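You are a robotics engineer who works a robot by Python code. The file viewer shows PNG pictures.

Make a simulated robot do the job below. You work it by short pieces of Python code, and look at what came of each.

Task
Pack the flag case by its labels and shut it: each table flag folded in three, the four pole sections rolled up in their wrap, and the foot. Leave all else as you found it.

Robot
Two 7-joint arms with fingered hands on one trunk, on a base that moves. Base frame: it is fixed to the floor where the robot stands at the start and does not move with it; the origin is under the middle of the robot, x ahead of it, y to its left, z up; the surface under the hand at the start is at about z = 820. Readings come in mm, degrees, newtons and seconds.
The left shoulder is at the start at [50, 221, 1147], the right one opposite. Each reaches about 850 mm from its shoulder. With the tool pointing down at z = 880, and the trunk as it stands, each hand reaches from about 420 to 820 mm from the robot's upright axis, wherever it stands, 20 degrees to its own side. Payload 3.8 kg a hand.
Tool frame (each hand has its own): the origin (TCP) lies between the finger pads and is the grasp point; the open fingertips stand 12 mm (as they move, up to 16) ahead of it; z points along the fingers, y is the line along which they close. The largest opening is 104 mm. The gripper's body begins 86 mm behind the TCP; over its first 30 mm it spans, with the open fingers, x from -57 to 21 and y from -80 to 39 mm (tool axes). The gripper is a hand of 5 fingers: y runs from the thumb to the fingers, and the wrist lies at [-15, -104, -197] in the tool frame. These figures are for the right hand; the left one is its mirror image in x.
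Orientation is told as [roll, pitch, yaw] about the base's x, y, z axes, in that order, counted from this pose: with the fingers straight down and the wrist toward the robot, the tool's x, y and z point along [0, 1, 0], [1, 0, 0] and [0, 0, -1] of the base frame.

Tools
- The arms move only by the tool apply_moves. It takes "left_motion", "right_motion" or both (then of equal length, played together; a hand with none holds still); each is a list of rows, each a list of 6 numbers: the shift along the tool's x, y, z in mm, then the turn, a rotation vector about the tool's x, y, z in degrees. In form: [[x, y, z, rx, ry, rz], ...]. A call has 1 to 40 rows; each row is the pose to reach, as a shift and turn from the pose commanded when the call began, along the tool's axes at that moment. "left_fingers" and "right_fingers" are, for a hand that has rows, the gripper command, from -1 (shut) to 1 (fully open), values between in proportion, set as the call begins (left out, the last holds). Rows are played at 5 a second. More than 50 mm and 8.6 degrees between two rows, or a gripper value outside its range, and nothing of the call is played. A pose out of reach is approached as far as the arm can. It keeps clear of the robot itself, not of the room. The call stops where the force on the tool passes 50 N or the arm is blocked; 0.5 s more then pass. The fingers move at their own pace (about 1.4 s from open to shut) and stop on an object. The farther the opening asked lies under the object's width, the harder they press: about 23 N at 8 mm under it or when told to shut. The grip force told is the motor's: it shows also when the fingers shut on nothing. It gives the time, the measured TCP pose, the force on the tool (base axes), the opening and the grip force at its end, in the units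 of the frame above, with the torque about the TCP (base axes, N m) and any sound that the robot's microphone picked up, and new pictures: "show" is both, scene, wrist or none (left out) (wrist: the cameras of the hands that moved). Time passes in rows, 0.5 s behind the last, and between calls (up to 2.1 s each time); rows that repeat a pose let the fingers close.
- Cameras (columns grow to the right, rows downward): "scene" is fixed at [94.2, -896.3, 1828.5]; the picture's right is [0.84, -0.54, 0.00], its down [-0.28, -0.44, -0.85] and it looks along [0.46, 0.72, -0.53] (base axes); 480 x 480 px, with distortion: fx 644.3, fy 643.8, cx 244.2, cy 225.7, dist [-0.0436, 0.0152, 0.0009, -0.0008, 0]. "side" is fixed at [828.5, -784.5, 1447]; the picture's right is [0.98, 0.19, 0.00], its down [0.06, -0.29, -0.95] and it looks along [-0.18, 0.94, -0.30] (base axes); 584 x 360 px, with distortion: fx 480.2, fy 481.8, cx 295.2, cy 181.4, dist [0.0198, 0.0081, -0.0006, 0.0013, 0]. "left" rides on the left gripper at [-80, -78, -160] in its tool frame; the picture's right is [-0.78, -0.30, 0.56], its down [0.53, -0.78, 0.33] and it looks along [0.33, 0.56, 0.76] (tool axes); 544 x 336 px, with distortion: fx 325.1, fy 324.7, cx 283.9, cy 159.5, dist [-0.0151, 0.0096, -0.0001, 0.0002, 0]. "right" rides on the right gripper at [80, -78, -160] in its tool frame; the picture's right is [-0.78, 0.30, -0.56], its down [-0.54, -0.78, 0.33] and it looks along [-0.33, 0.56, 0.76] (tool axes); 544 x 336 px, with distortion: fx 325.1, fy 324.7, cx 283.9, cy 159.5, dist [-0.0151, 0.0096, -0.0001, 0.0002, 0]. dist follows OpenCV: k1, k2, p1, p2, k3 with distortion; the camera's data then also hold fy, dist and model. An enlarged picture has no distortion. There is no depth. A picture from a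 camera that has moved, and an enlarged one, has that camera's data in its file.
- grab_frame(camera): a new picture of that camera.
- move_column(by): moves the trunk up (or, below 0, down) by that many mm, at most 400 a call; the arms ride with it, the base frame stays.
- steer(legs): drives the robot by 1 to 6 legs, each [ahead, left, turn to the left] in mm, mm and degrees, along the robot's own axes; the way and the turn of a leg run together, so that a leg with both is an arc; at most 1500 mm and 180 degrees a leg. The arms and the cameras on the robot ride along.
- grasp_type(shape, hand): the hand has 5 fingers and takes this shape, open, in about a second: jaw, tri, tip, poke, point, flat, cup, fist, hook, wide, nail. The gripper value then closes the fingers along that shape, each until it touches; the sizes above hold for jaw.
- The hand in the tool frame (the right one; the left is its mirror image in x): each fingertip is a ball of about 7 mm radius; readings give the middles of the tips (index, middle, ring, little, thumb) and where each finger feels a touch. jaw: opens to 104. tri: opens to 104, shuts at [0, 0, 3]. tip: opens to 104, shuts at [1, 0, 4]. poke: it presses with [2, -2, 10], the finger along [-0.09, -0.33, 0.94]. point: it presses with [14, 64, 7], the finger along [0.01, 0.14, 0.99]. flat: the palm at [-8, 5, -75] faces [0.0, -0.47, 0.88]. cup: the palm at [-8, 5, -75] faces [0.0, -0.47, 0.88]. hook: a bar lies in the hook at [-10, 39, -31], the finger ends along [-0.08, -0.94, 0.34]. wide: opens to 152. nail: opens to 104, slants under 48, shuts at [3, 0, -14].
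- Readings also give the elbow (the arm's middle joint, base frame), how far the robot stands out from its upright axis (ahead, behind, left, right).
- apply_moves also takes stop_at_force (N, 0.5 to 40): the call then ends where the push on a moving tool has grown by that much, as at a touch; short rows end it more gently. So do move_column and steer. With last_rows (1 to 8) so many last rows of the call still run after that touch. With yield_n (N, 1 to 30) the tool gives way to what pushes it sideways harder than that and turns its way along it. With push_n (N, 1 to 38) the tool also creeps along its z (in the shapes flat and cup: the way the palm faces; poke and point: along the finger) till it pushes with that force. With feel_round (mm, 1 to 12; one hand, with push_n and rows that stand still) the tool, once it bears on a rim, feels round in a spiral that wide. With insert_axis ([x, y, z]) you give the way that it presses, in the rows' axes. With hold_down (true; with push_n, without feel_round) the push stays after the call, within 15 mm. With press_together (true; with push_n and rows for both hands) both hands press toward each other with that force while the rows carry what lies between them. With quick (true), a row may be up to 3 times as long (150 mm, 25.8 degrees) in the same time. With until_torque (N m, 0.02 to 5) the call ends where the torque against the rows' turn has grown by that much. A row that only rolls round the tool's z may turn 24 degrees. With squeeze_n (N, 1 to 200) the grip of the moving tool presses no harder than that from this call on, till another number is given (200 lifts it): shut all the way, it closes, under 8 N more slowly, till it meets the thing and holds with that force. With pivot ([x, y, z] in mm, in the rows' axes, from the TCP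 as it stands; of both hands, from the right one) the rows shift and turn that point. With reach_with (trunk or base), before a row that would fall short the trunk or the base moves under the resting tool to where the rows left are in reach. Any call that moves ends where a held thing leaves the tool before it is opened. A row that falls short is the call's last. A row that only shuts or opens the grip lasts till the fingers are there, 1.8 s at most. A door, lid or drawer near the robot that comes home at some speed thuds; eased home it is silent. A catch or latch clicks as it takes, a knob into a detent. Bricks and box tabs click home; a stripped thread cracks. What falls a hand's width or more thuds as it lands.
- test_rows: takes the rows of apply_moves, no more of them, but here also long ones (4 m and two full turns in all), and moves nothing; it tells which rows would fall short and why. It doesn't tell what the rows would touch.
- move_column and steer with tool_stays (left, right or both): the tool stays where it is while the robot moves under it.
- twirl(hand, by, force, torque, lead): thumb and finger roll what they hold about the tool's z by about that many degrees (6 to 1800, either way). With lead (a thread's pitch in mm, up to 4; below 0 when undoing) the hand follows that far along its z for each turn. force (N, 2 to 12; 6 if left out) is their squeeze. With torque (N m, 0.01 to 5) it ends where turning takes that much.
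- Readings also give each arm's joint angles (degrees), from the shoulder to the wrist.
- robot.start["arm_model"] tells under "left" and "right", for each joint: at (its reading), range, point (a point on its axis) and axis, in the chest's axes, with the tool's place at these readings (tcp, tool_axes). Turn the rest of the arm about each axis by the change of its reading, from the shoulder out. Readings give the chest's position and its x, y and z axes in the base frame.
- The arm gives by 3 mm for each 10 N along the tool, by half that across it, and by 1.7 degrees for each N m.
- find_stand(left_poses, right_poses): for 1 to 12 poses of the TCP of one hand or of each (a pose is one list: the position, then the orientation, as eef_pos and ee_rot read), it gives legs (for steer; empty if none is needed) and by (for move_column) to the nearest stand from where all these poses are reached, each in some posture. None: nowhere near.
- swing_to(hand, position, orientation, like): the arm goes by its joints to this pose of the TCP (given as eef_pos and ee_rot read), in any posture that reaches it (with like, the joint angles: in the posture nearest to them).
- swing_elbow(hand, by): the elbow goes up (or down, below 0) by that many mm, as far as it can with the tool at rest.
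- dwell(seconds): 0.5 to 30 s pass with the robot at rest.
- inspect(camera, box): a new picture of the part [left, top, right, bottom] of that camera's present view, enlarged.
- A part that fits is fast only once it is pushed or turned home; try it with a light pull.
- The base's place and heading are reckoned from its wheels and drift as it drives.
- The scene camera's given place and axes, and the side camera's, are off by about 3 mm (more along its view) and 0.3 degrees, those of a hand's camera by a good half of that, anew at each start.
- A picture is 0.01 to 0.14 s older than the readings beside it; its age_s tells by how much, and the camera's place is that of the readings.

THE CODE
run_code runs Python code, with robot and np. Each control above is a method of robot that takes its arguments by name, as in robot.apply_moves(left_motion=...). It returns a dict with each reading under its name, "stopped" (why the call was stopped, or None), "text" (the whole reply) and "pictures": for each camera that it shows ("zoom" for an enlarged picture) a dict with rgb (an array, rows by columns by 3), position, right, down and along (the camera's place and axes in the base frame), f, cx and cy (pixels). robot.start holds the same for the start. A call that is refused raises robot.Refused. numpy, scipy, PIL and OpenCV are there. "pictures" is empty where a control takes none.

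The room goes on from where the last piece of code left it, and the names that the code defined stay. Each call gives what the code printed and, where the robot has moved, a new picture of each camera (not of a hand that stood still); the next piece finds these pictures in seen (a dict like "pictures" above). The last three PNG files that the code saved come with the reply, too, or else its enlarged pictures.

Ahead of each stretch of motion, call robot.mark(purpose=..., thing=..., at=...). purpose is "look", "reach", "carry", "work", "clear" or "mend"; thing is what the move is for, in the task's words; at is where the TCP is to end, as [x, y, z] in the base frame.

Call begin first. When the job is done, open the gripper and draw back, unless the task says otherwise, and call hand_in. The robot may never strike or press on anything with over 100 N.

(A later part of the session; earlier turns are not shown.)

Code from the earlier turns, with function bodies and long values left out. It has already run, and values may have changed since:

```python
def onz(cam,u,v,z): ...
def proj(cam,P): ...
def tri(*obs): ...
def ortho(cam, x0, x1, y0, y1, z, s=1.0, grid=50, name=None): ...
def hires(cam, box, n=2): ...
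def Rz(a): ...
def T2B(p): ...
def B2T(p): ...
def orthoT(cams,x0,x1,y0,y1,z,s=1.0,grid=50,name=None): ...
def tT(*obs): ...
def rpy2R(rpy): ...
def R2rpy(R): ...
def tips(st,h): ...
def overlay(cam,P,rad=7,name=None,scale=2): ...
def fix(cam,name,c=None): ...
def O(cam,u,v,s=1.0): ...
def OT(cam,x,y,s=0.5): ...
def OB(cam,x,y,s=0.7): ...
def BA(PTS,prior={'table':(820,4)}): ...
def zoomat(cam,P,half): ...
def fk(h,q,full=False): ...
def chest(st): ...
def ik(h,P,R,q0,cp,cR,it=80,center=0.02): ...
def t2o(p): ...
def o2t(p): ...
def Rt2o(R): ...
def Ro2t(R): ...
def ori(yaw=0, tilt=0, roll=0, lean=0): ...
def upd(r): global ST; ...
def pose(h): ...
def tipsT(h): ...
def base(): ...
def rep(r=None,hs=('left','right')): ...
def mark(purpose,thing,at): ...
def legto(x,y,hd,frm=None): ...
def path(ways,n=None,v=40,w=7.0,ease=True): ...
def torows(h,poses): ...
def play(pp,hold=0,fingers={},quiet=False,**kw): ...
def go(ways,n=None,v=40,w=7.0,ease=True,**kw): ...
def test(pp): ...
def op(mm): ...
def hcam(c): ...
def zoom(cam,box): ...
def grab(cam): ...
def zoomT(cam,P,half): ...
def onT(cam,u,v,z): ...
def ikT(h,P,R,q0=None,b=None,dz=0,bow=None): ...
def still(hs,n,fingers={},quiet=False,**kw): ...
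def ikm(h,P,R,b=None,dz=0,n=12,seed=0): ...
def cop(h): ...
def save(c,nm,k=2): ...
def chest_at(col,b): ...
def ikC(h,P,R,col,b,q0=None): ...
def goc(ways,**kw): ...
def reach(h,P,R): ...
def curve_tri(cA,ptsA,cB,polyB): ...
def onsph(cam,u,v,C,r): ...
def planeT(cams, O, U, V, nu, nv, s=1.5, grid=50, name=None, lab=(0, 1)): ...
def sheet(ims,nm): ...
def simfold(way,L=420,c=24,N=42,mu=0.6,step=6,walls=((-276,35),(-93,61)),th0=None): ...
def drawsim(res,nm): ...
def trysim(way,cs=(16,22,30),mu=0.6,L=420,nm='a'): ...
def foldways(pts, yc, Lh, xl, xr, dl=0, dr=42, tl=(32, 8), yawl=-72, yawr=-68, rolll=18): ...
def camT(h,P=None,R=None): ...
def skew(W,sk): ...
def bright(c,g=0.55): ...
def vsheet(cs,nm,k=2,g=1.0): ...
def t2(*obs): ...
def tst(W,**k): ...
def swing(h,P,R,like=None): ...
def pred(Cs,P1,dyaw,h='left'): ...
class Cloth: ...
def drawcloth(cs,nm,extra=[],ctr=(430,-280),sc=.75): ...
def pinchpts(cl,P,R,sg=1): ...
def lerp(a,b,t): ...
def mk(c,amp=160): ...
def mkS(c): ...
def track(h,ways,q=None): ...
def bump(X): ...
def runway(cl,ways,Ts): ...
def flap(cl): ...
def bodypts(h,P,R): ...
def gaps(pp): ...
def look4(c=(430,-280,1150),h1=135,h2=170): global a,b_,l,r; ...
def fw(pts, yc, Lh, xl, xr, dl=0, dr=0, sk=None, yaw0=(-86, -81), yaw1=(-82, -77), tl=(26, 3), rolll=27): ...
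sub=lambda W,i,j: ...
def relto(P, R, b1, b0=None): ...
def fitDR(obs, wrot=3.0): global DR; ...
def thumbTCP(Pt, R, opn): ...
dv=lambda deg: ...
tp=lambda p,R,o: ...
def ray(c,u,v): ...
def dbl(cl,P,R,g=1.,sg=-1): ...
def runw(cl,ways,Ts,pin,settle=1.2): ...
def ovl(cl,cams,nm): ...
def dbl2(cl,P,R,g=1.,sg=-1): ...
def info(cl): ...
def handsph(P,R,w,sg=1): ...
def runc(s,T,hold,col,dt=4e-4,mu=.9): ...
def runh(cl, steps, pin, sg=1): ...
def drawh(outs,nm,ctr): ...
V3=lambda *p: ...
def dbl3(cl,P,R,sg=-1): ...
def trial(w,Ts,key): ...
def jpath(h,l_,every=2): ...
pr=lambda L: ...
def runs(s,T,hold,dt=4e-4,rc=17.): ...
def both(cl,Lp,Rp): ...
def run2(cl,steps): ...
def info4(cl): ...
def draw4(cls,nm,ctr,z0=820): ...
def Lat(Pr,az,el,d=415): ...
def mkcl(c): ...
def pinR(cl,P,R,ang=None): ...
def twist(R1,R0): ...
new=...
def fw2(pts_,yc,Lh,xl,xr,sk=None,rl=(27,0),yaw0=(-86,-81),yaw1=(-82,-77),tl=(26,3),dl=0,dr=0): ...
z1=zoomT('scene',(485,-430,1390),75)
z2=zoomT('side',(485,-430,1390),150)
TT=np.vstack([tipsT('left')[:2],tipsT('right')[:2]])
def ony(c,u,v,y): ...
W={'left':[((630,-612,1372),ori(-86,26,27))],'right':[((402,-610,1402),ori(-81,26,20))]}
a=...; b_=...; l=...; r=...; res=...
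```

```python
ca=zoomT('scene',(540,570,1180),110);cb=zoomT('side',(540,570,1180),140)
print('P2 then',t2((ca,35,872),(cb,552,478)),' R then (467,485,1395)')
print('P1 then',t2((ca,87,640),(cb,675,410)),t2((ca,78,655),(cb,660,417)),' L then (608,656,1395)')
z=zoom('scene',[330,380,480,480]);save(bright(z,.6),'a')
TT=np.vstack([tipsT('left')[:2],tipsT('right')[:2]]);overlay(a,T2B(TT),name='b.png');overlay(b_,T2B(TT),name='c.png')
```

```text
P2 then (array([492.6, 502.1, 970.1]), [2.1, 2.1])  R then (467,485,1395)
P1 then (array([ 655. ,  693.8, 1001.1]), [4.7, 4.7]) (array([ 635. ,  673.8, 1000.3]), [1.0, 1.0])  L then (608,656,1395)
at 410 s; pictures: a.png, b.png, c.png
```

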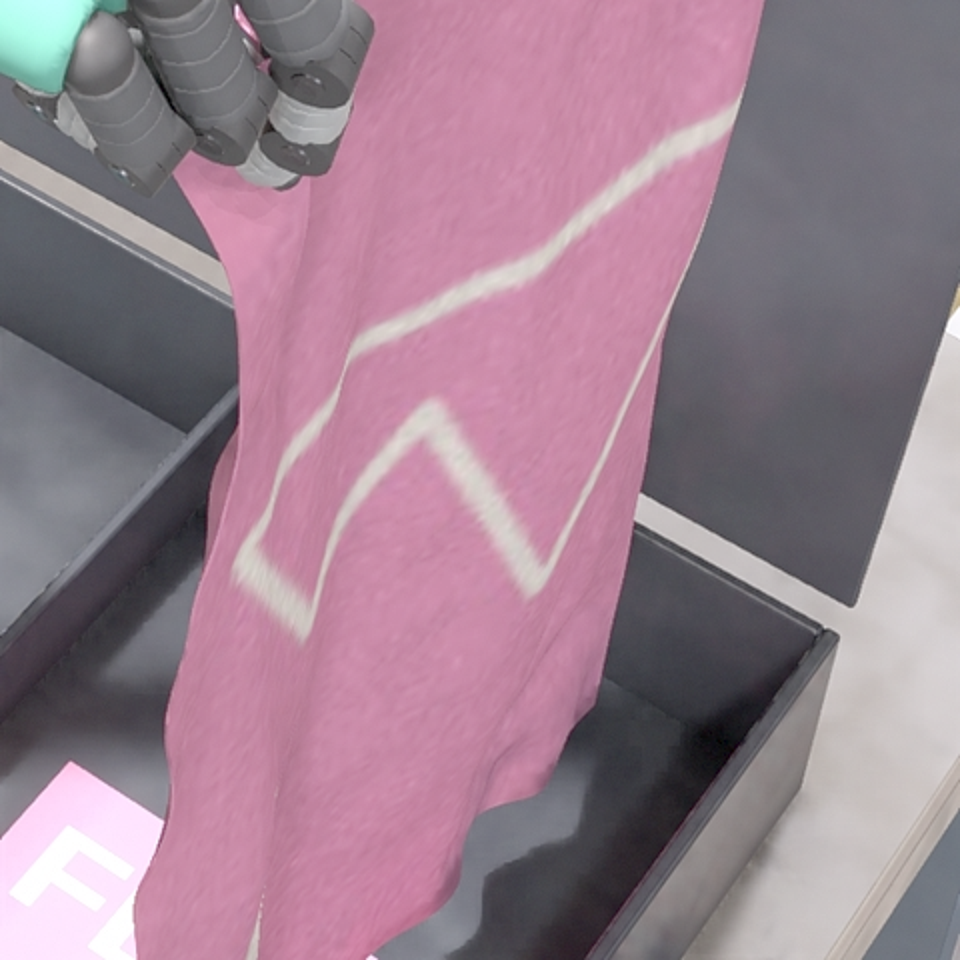

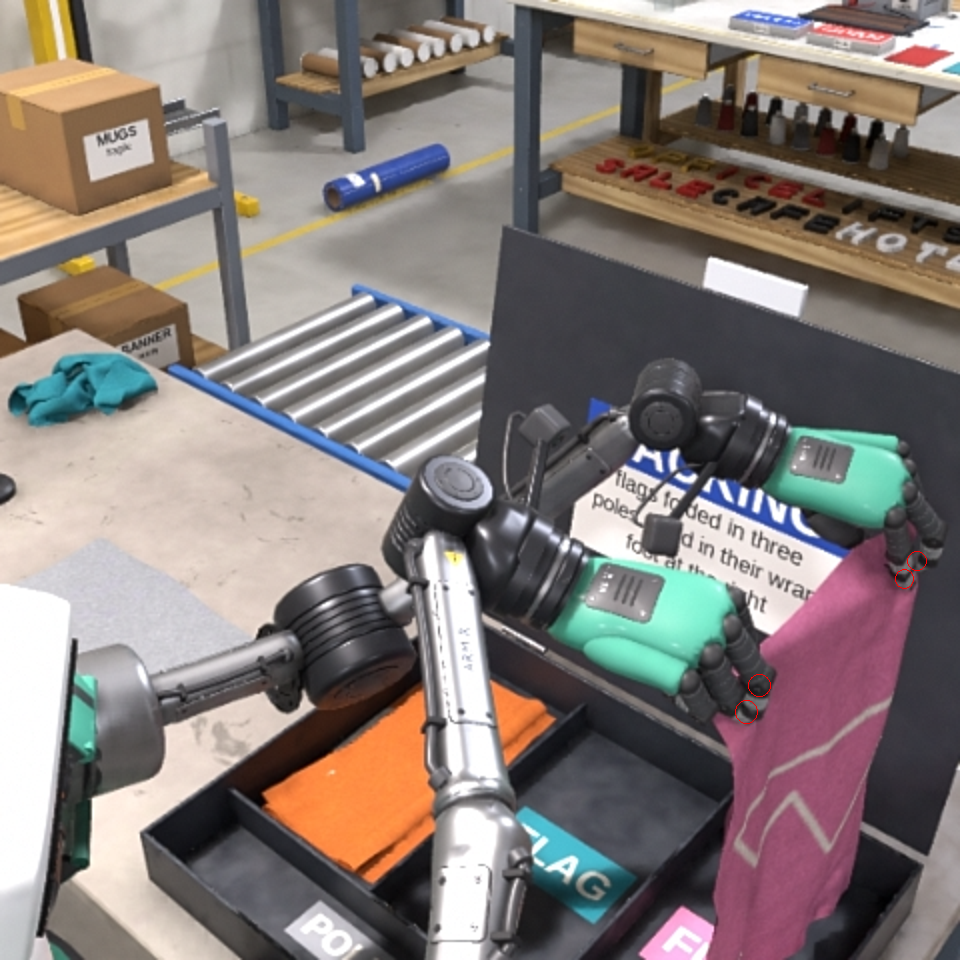

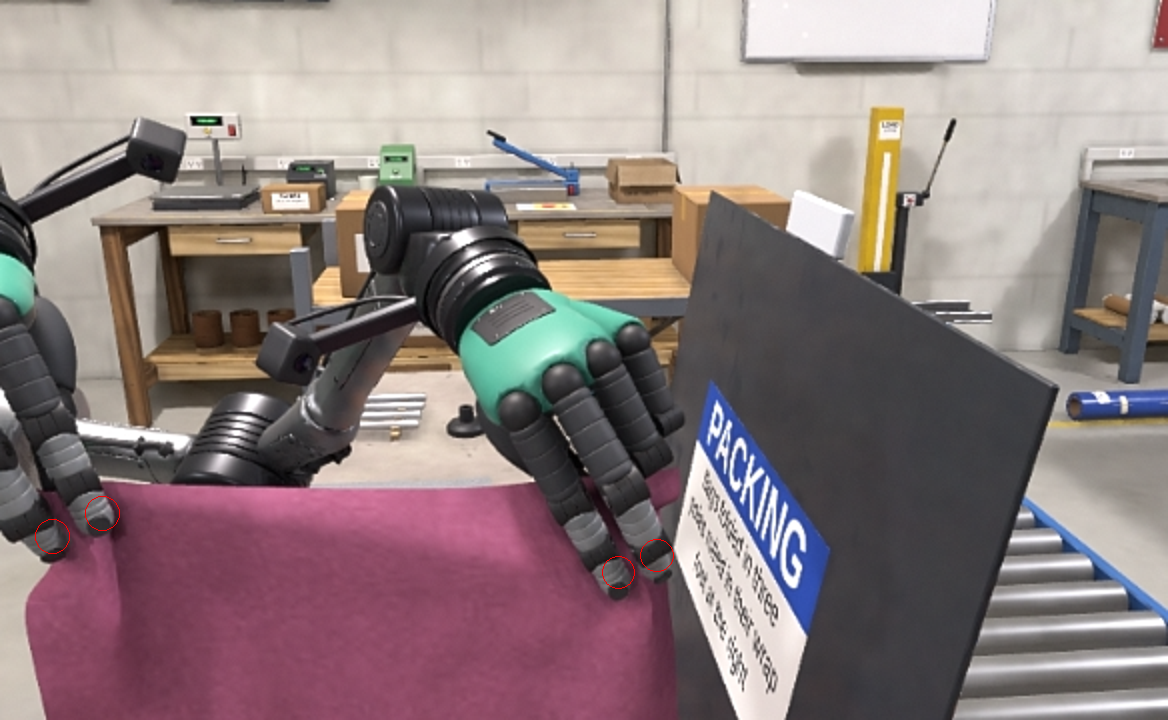

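```python
for uv in [(597,705),(570,735),(545,792),(478,812),(455,890),(375,955)]: print(onT(z,uv[0]/2,uv[1]/2,847).round())
print('case corner',onT(z,825/2,632/2,888).round(),onT(z,600/2,955/2,888).round())
new2=[(-262,440),(-263,429),(-236,420),(-204,402),(-178,375),(-141,331),(-133,311),(-135,295),(-147,271),(-192,224),(-240,172),(-260,138),(-252,112),(-210,78),(-172,47),(-146,26)]
trysim(new,cs=(16,22),L=428,nm='a');trysim(new2,cs=(16,22),L=428,nm='b')
```

```text
[ 661. -609.  847.]
[ 646. -608.  847.]
[ 623. -613.  847.]
[ 604. -601.  847.]
[ 577. -610.  847.]
[ 543. -603.  847.]
case corner [ 693. -658.  888.] [ 553. -660.  888.]
end [-259.5   -0.2] turns [(295, [-264.0, 6.0]), (142, [-118.0, 5.0])]
end [-262.9   -0.2] turns [(305, [-254.0, 11.0]), (152, [-114.0, 8.0])]
end [-260.3   -0.2] turns [(305, [-258.0, 12.0]), (152, [-115.0, 10.0])]
end [-262.1   -0.2] turns [(305, [-256.0, 15.0]), (152, [-118.0, 13.0])]
at 410 s; pictures: a.png, b.png
```

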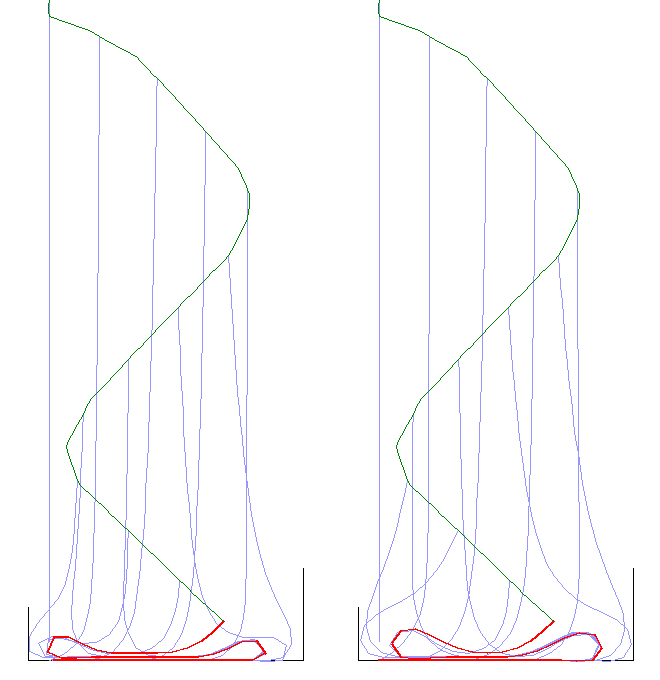

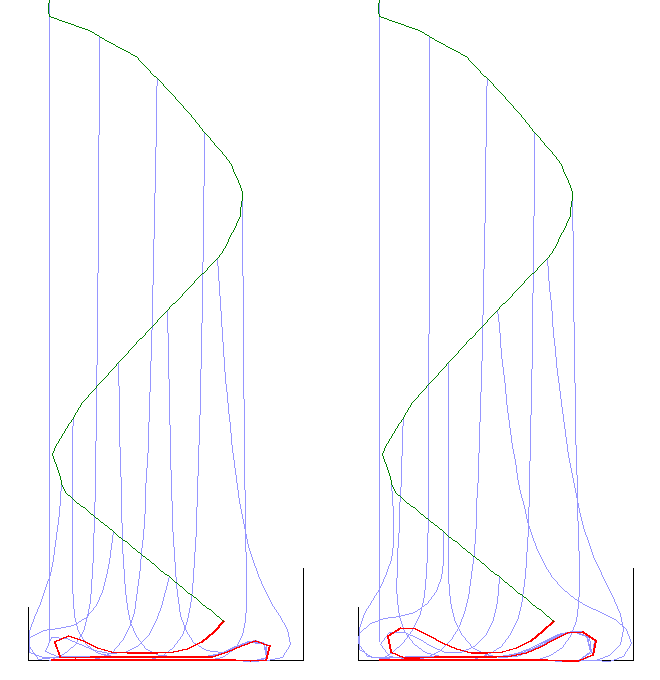

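```python
def fw3(pts_,yc,LhR,LhL,xl,xr,angs,rl=(27,22),tlL=(26,18),tlR=(26,4),sk=0):
    W={'left':[],'right':[]};d=LhR-LhL
    for (y,H),an in zip(pts_,angs):
        u=np.interp(H,[140,400],[1,0]);dz=(LhR-428)*np.interp(H,[25,140],[0,1]);y=y+yc+184.5;an=np.radians(an);s=sk*np.interp(H,[270,429],[0,1])
        oL=max(d,0);oR=max(-d,0);dz+=oR*np.interp(H,[25,140],[0,1])
        W['right'].append((V3(xr,y-oR*np.sin(an)+s/2,max(828+H+dz-oR*np.cos(an),852)),ori(-81+4*u,np.interp(H,[40,420],tlR[::-1]),rl[1])))
        W['left'].append((V3(xl,y-oL*np.sin(an)-s/2,max(828+H+dz-oL*np.cos(an),852)),ori(-86+4*u,np.interp(H,[40,420],tlL[::-1]),rl[0])))
    return W
angs=[0]*12+[0,15,45,75]
Wf=fw3(new2,-564,424,396,628,403,angs)
for i in range(16): print(Wf['right'][i][0].round(),Wf['left'][i][0].round())
print(tst(sub(Wf,0,10),v=15,w=5));print(tst(Wf,v=22,w=5));pp=path(Wf,v=22,w=5);print(len(pp['left']),min(gaps(pp)),max(int(np.linalg.norm(p[0]-q[0])) for p,q in zip(pp['left'],pp['right'])))
```

```text
[ 403. -642. 1264.] [ 628. -642. 1236.]
[ 403. -642. 1253.] [ 628. -642. 1225.]
[ 403. -616. 1244.] [ 628. -616. 1216.]
[ 403. -584. 1226.] [ 628. -584. 1198.]
[ 403. -558. 1199.] [ 628. -558. 1171.]
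[ 403. -520. 1155.] [ 628. -520. 1127.]
[ 403. -512. 1135.] [ 628. -512. 1107.]
[ 403. -514. 1119.] [ 628. -514. 1091.]
[ 403. -526. 1095.] [ 628. -526. 1067.]
[ 403. -572. 1048.] [ 628. -572. 1020.]
[ 403. -620.  996.] [ 628. -620.  968.]
[ 403. -640.  962.] [ 628. -640.  934.]
[ 403. -632.  937.] [ 628. -632.  909.]
[ 403. -590.  904.] [ 628. -597.  877.]
[ 403. -552.  874.] [ 628. -571.  854.]
[ 403. -526.  854.] [ 628. -553.  852.]
every row is in reach
every row is in reach
30 65 228
at 410 s; pictures: scene, side
```

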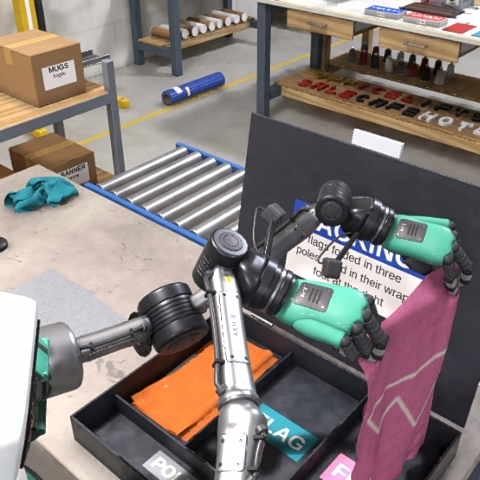

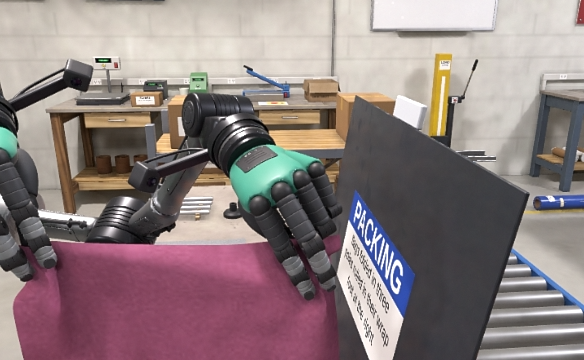

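```python
mark('work','pink table flag',Wf['left'][9][0])
res=goc(sub(Wf,0,10),v=14,w=5,hold=1)
a=zoom('scene',[290,330,480,480]);save(bright(a,.75),'a');l=grab('left');r=grab('right');vsheet([l,r],'c',g=.8)
```

```text
| left joints allow a turn about the tool's z of: [80.0, -100.0]
  | right joints allow a turn about the tool's z of: [50.0, -120.0]
left P [ 629.7 -569.1 1016.6] rpy [ 27.  -21.7 -83.7] F [-0.1, -0.4, 0.0] w 0.1 g 11.9 q [54, 32, -24, 84, 52, -54, -35]
right P [ 402.7 -570.3 1046.9] rpy [ 22.  -14.9 -78.2] F [0.8, -0.3, 0.0] w 0.0 g 12.0 q [115, 2, -102, 95, 56, -100, 139]
base [ -75.8 -345.7  -35. ] chest [ -70.  -345.9 1172.9] bow 6.8 t 416.2
at 417 s; pictures: scene, right, left, side, a.png, c.png
```

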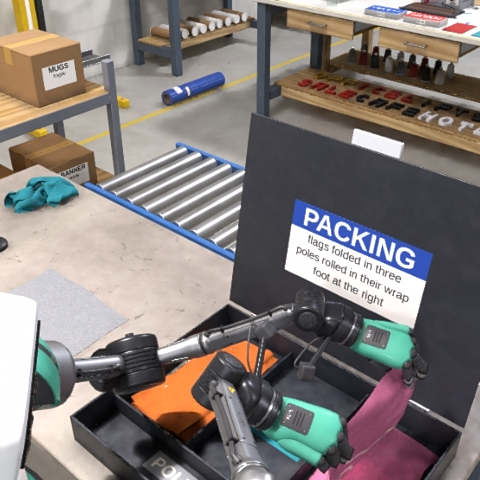

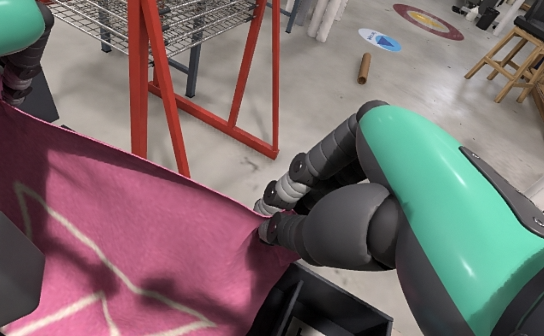

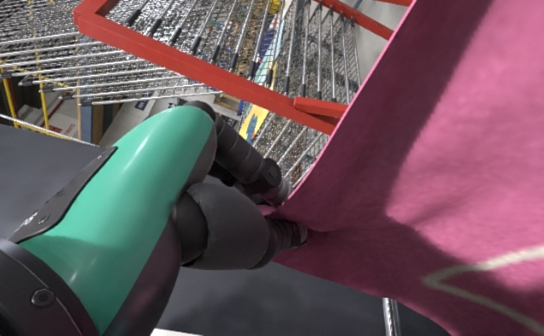

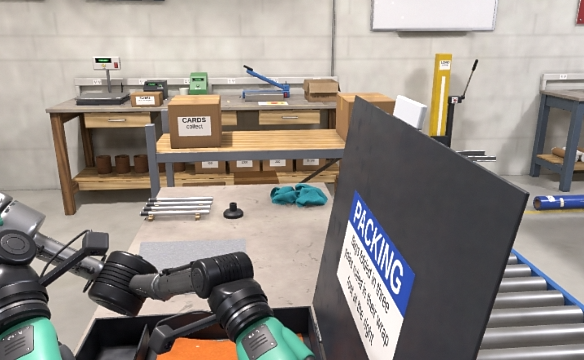

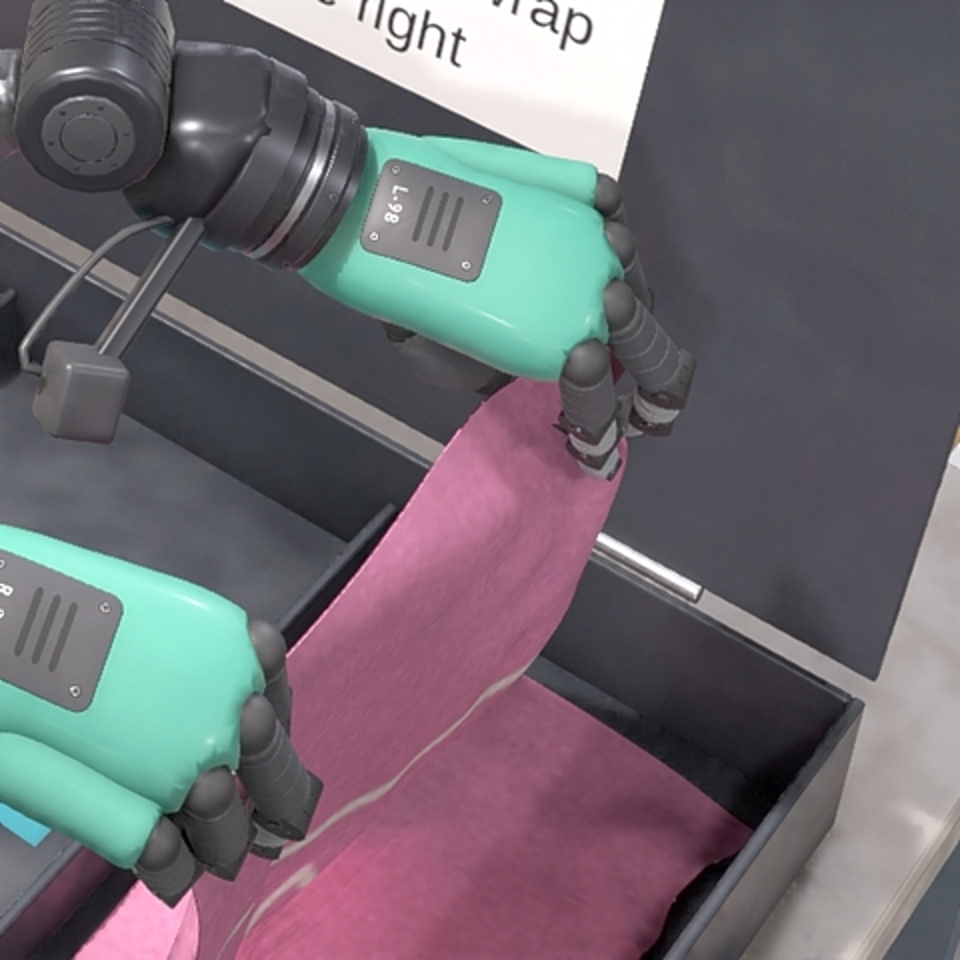

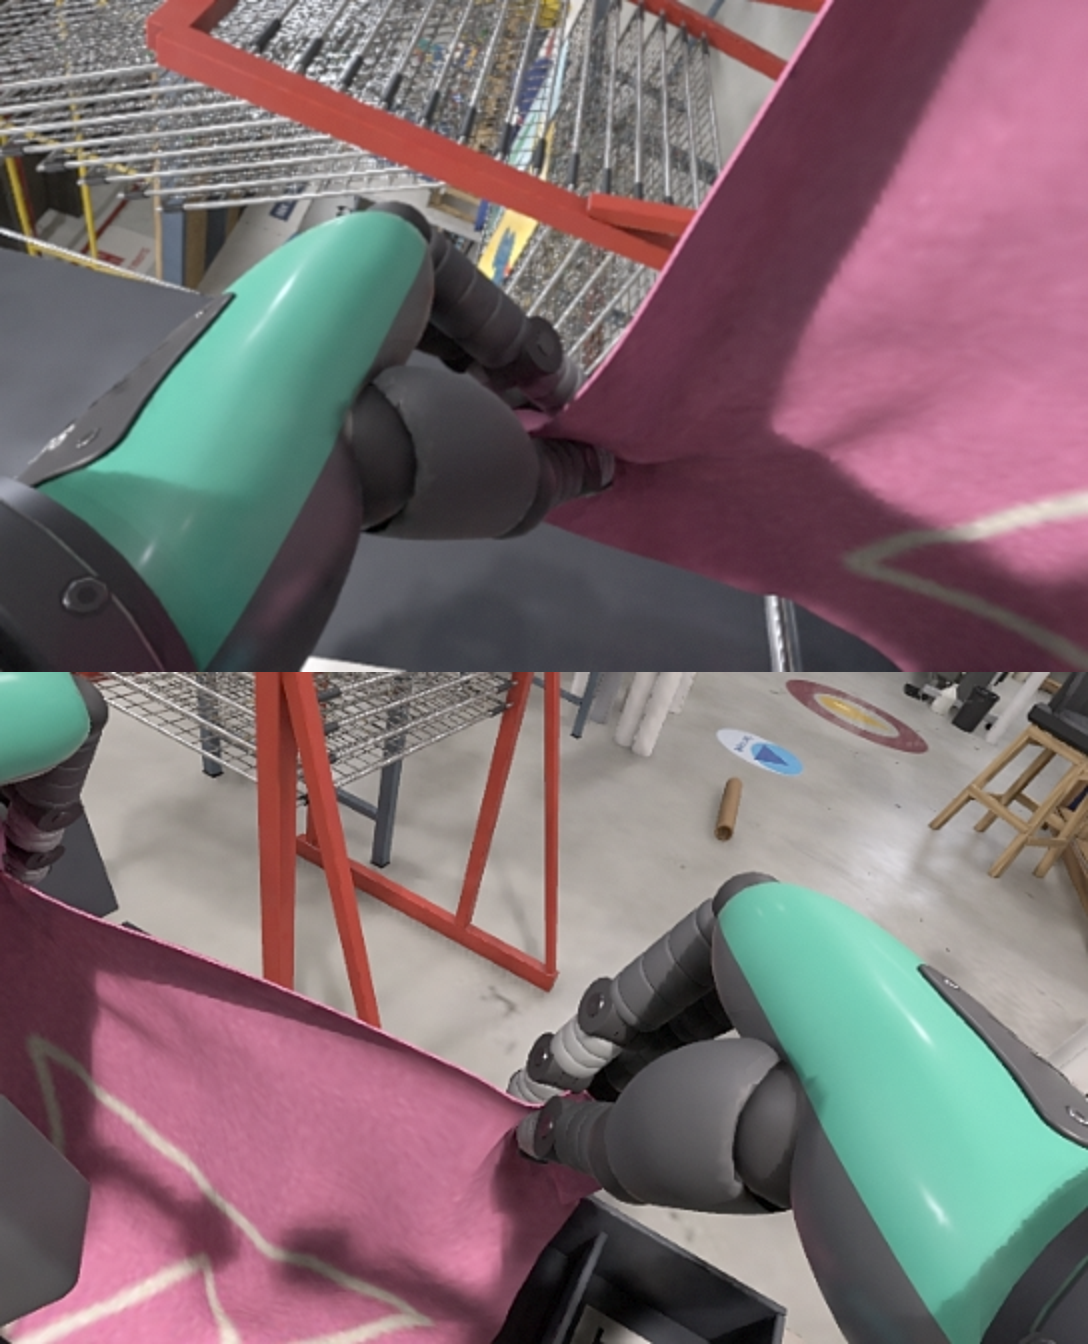

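```python
for uv in [(525,677),(753,830),(700,870),(670,905),(645,955)]: print(onT(a,uv[0]/2,uv[1]/2,831).round())
mark('work','pink table flag',Wf['left'][14][0])
res=goc(sub(Wf,10,15),v=14,w=5,hold=1)
a=zoom('scene',[290,330,480,480]);save(bright(a,.75),'a');l=grab('left');r=grab('right');vsheet([l,r],'c',g=.8)
```

```text
[ 672. -543.  831.]
[ 664. -643.  831.]
[ 635. -636.  831.]
[ 615. -635.  831.]
[ 590. -638.  831.]
  | left joints allow a turn about the tool's z of: [70.0, -70.0]
  | right joints allow a turn about the tool's z of: [70.0, -360.0]
left P [ 629.4 -572.1  856.1] rpy [ 27.3 -18.  -81.6] F [0.2, 0.3, -0.3] w 0.1 g 11.9 q [44, 29, -29, 74, 48, -37, -39]
right P [ 402.9 -552.3  873.6] rpy [ 22.   -4.3 -77.2] F [-0.1, -0.4, 0.3] w 0.0 g 12.0 q [94, 0, -109, 90, 44, -89, 147]
base [ -75.8 -345.8  -35. ] chest [ -70.5 -345.7 1173.9] bow 6.7 t 421.1
at 421 s; pictures: scene, right, left, side, a.png, c.png
```

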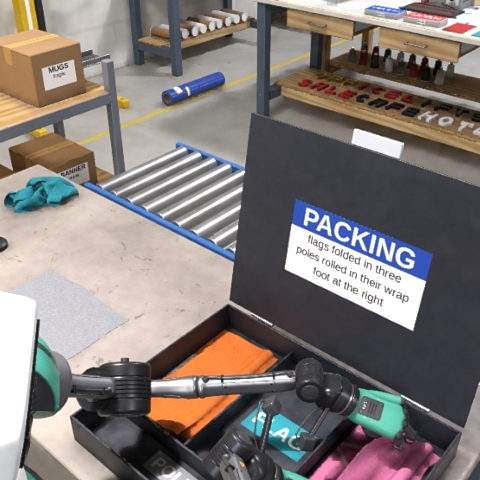

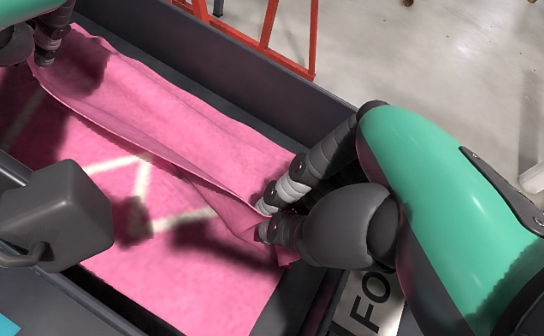

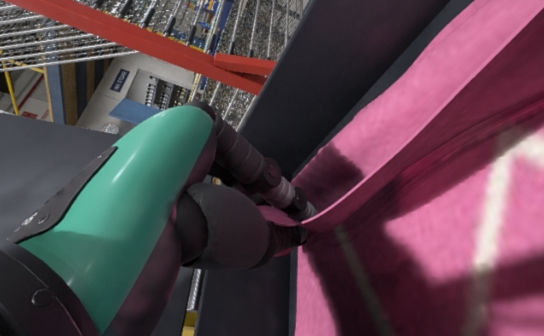

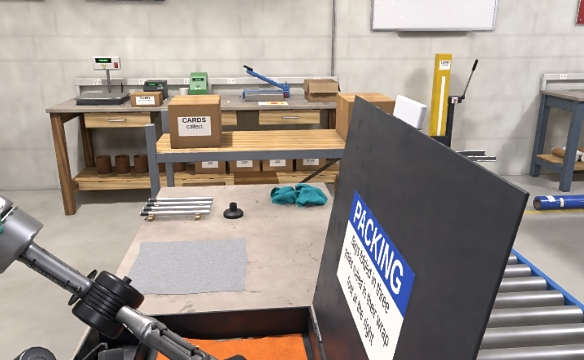

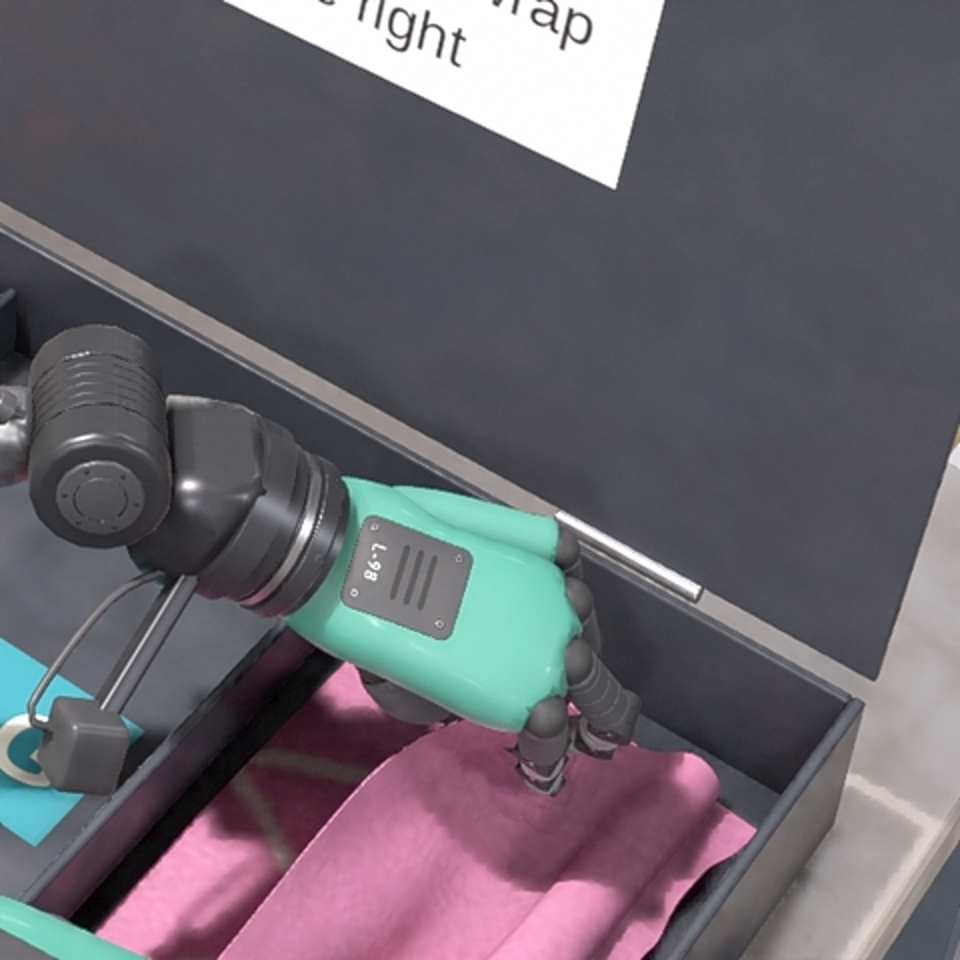

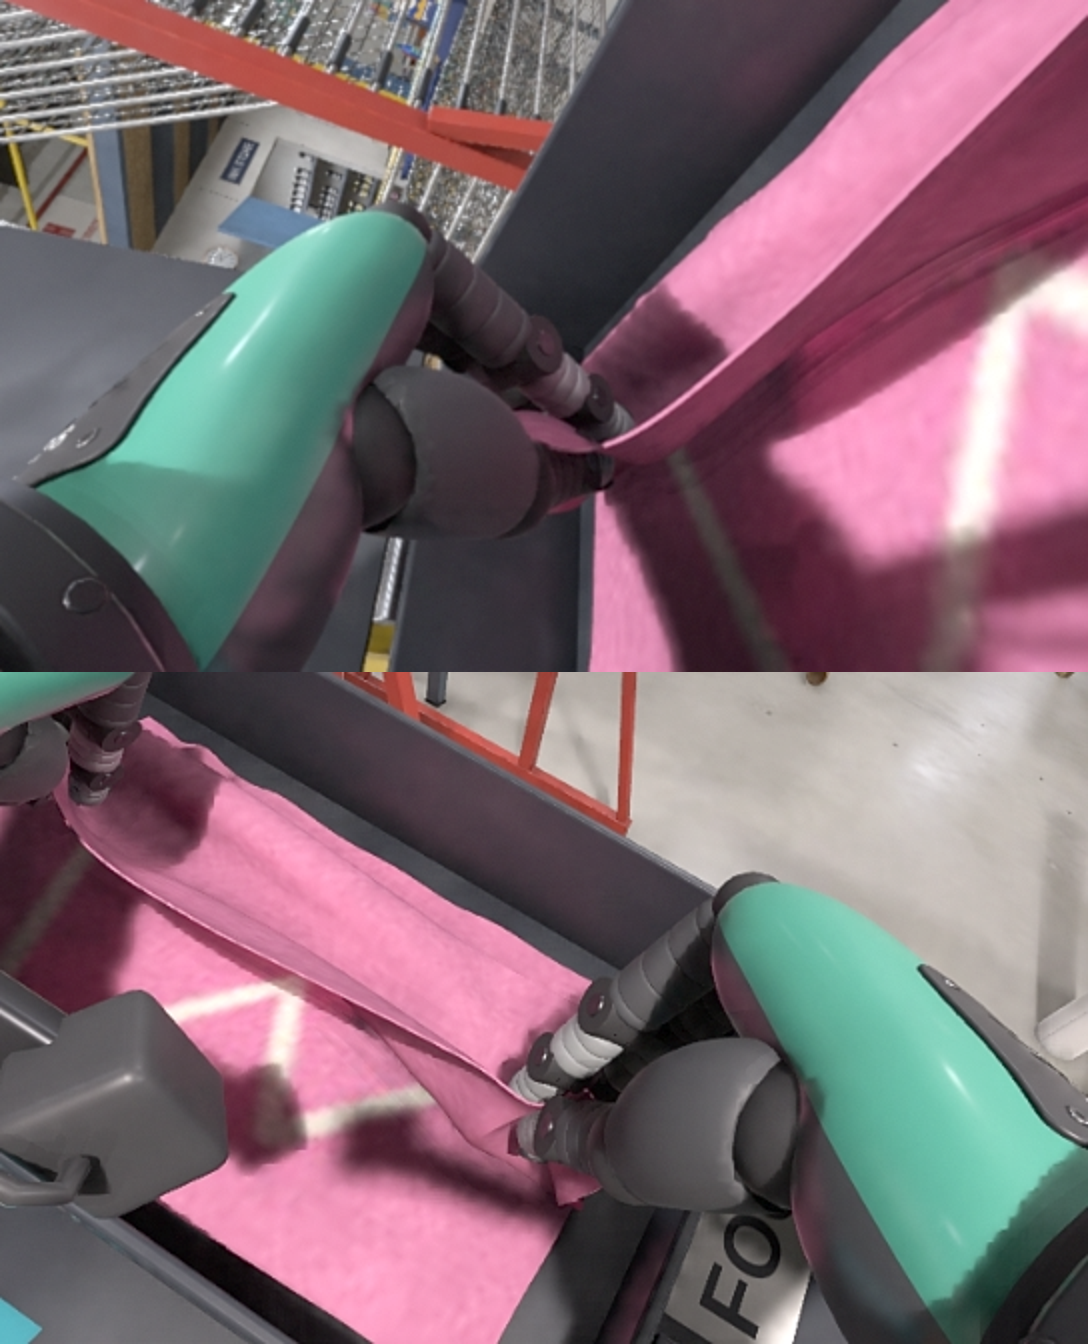

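```python
print('fold2',onT(a,716/2,780/2,845).round(),onT(a,600/2,930/2,845).round(),'fold1',onT(a,345/2,665/2,838).round(),onT(a,105/2,930/2,838).round(),onT(r,160/2,525/2,835).round(),onT(r,350/2,668/2,835).round())
We={'right':[(V3(403,-538,863),ori(-77,5,22)),(V3(403,-524,853),ori(-77,5,22))],'left':[(V3(628,-561,853),ori(-82,19,27)),(V3(628,-549,851),ori(-82,20,27))]}
res=goc(We,v=10,hold=1,stop_at_force=6)
a=zoom('scene',[290,330,480,480]);save(bright(a,.75),'a');l=grab('left');r=grab('right');vsheet([l,r],'c',g=.8)
```

```text
fold2 [ 664. -625.  845.] [ 578. -625.  845.] fold1 [ 625. -490.  838.] [ 467. -490.  838.] [ 488. -480.  835.] [ 418. -479.  835.]
  | left joints allow a turn about the tool's z of: [90.0, -60.0]
  | right joints allow a turn about the tool's z of: [70.0, -360.0]
right P [ 403.8 -525.3  853.3] rpy [ 22.1  -4.9 -77.2] F [-0.1, -0.1, 0.1] w 0.0 g 12.0 q [87, -3, -105, 86, 38, -94, 146]
left P [ 628.4 -548.8  850.6] rpy [ 26.9 -20.  -82.3] F [-0.1, 0.3, 0.2] w 0.1 g 12.1 q [40, 32, -28, 77, 54, -35, -43]
base [ -75.8 -345.8  -35. ] chest [ -70.8 -346.  1172.2] bow 6.9 t 423.3
at 423 s; pictures: scene, right, left, side, a.png, c.png
```

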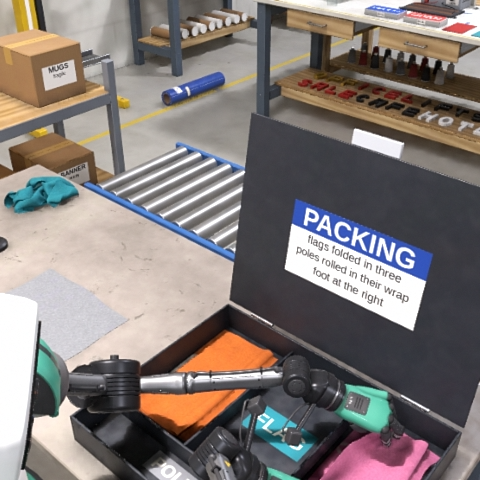

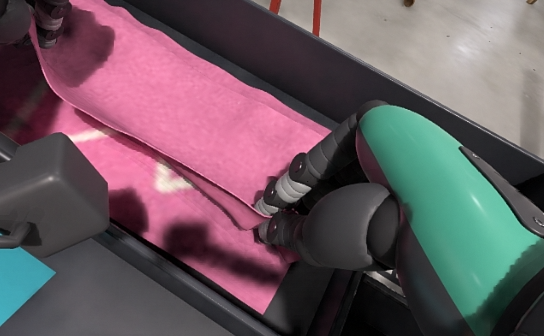

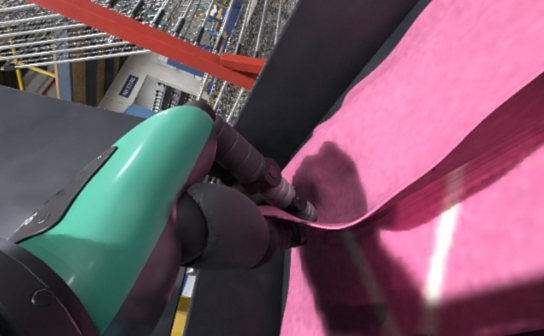

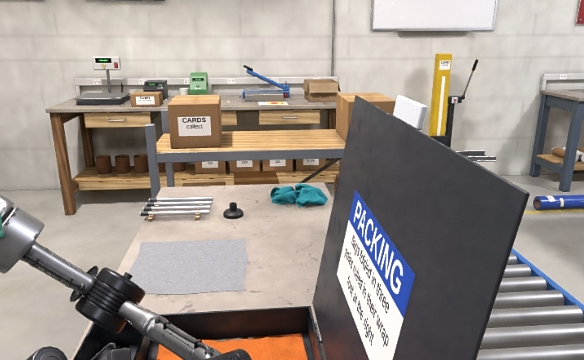

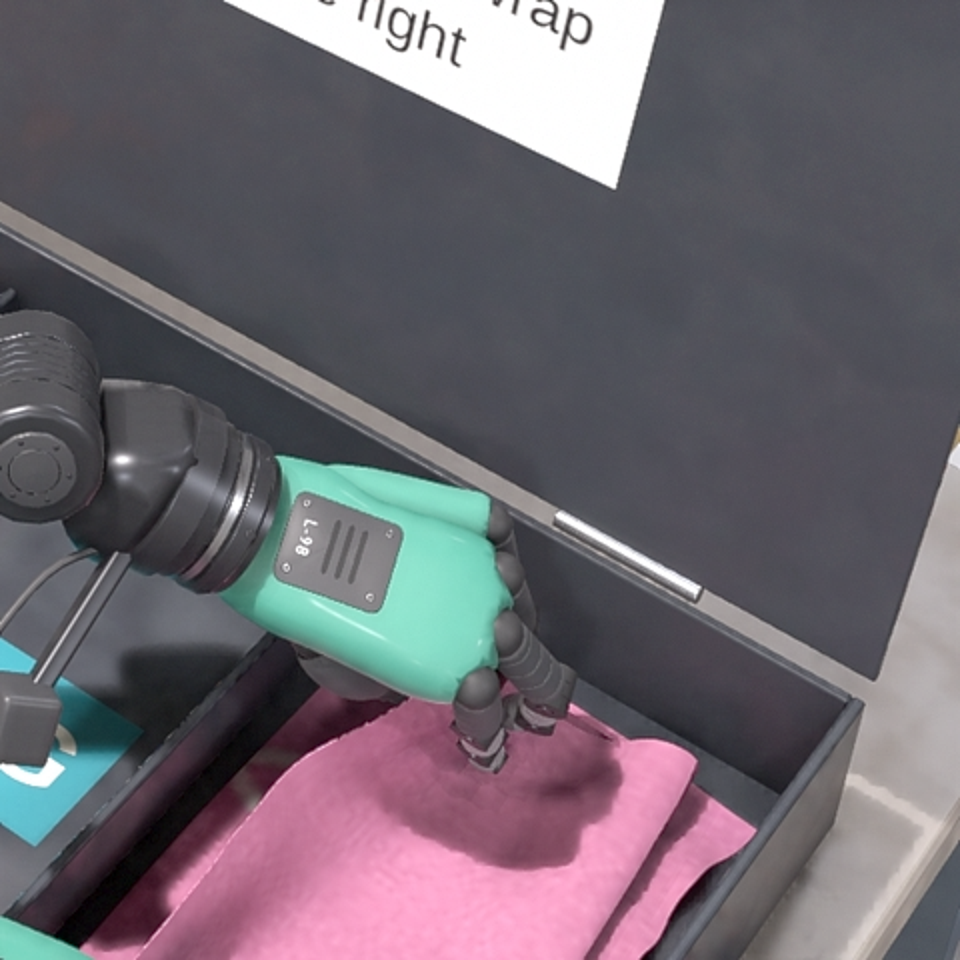

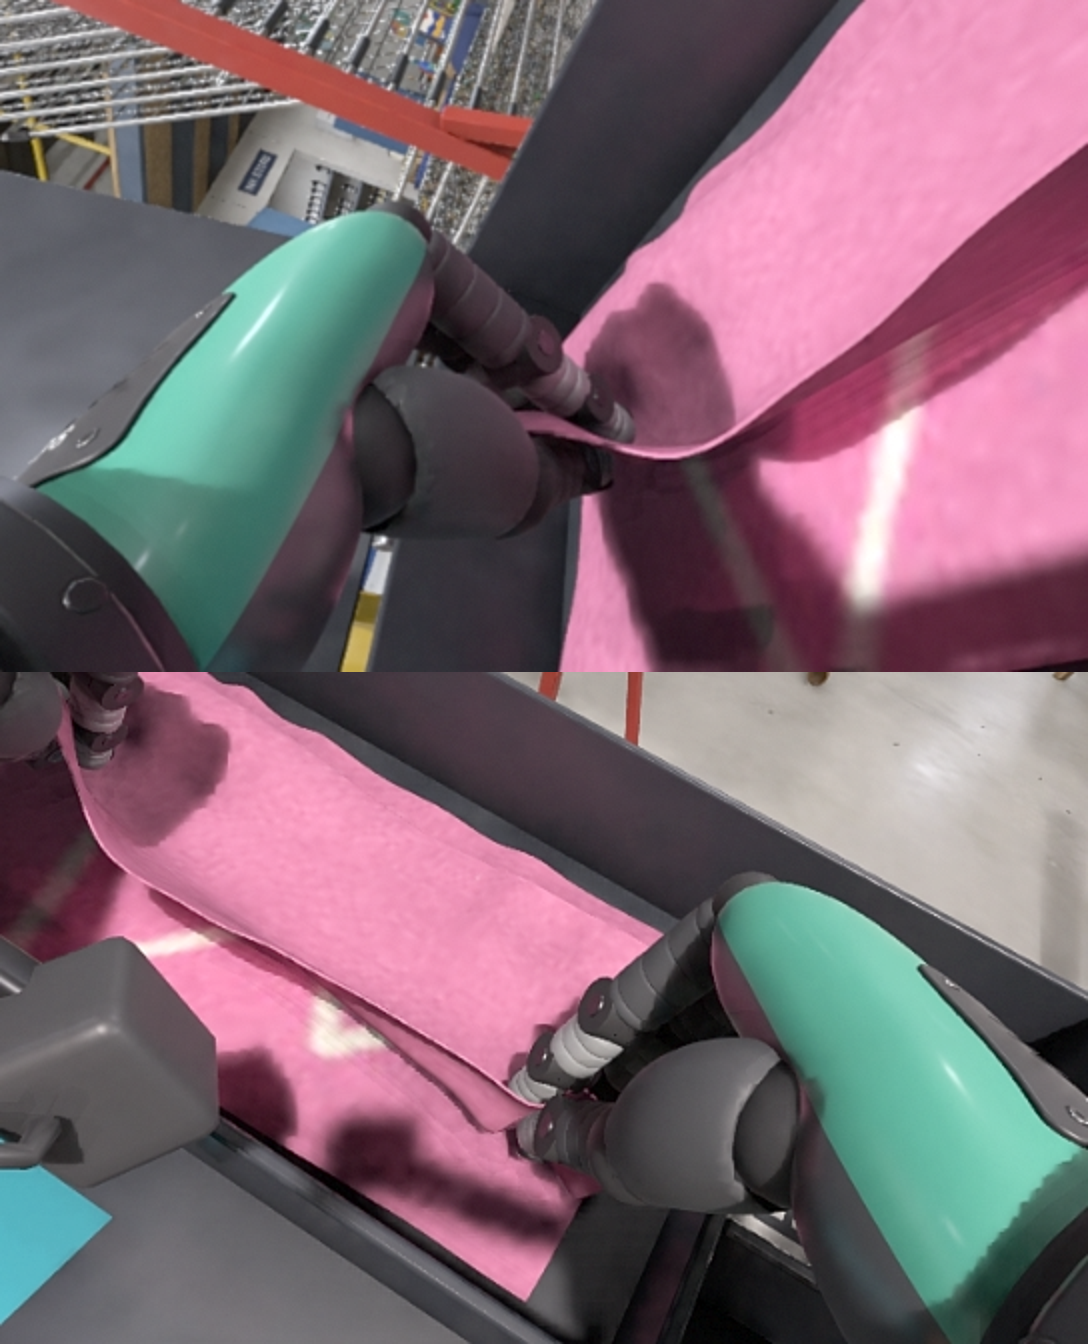

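```python
mark('clear','pink table flag',(620,-517,940))
res=still(['left','right'],3,fingers={'left':op(16),'right':op(14)},quiet=True)
Pl,Rl=pose('left');Pr,Rr=pose('right')
res=goc({'left':[(Pl+[-2,12,11],Rl),(Pl+[-5,27,32],Rl),(Pl+[-10,35,90],Rl)],'right':[(Pr+[0,3,12],Rr),(Pr+[-2,8,34],Rr),(Pr+[-8,12,90],Rr)]},v=13,hold=1)
a=zoom('scene',[290,330,480,480]);save(bright(a,.75),'a');l=grab('left');r=grab('right');vsheet([l,r],'c',g=.8)
```

```text
| left joints allow a turn about the tool's z of: [160.0, -90.0]
  | right joints allow a turn about the tool's z of: [50.0, -360.0]
left P [ 617.8 -514.4  940.9] rpy [ 27.  -20.  -82.4] F [0.3, 0.2, 0.0] w 17.0 g 0.2 q [40, 41, -23, 92, 54, -46, -35]
right P [ 396.  -513.1  943.3] rpy [ 22.1  -4.9 -77.1] F [0.3, -0.2, 0.6] w 14.5 g 0.1 q [88, -1, -93, 93, 38, -105, 138]
base [ -75.8 -345.7  -35. ] chest [ -70.6 -346.2 1173.3] bow 6.7 t 427.3
at 427 s; pictures: scene, right, left, side, a.png, c.png
```

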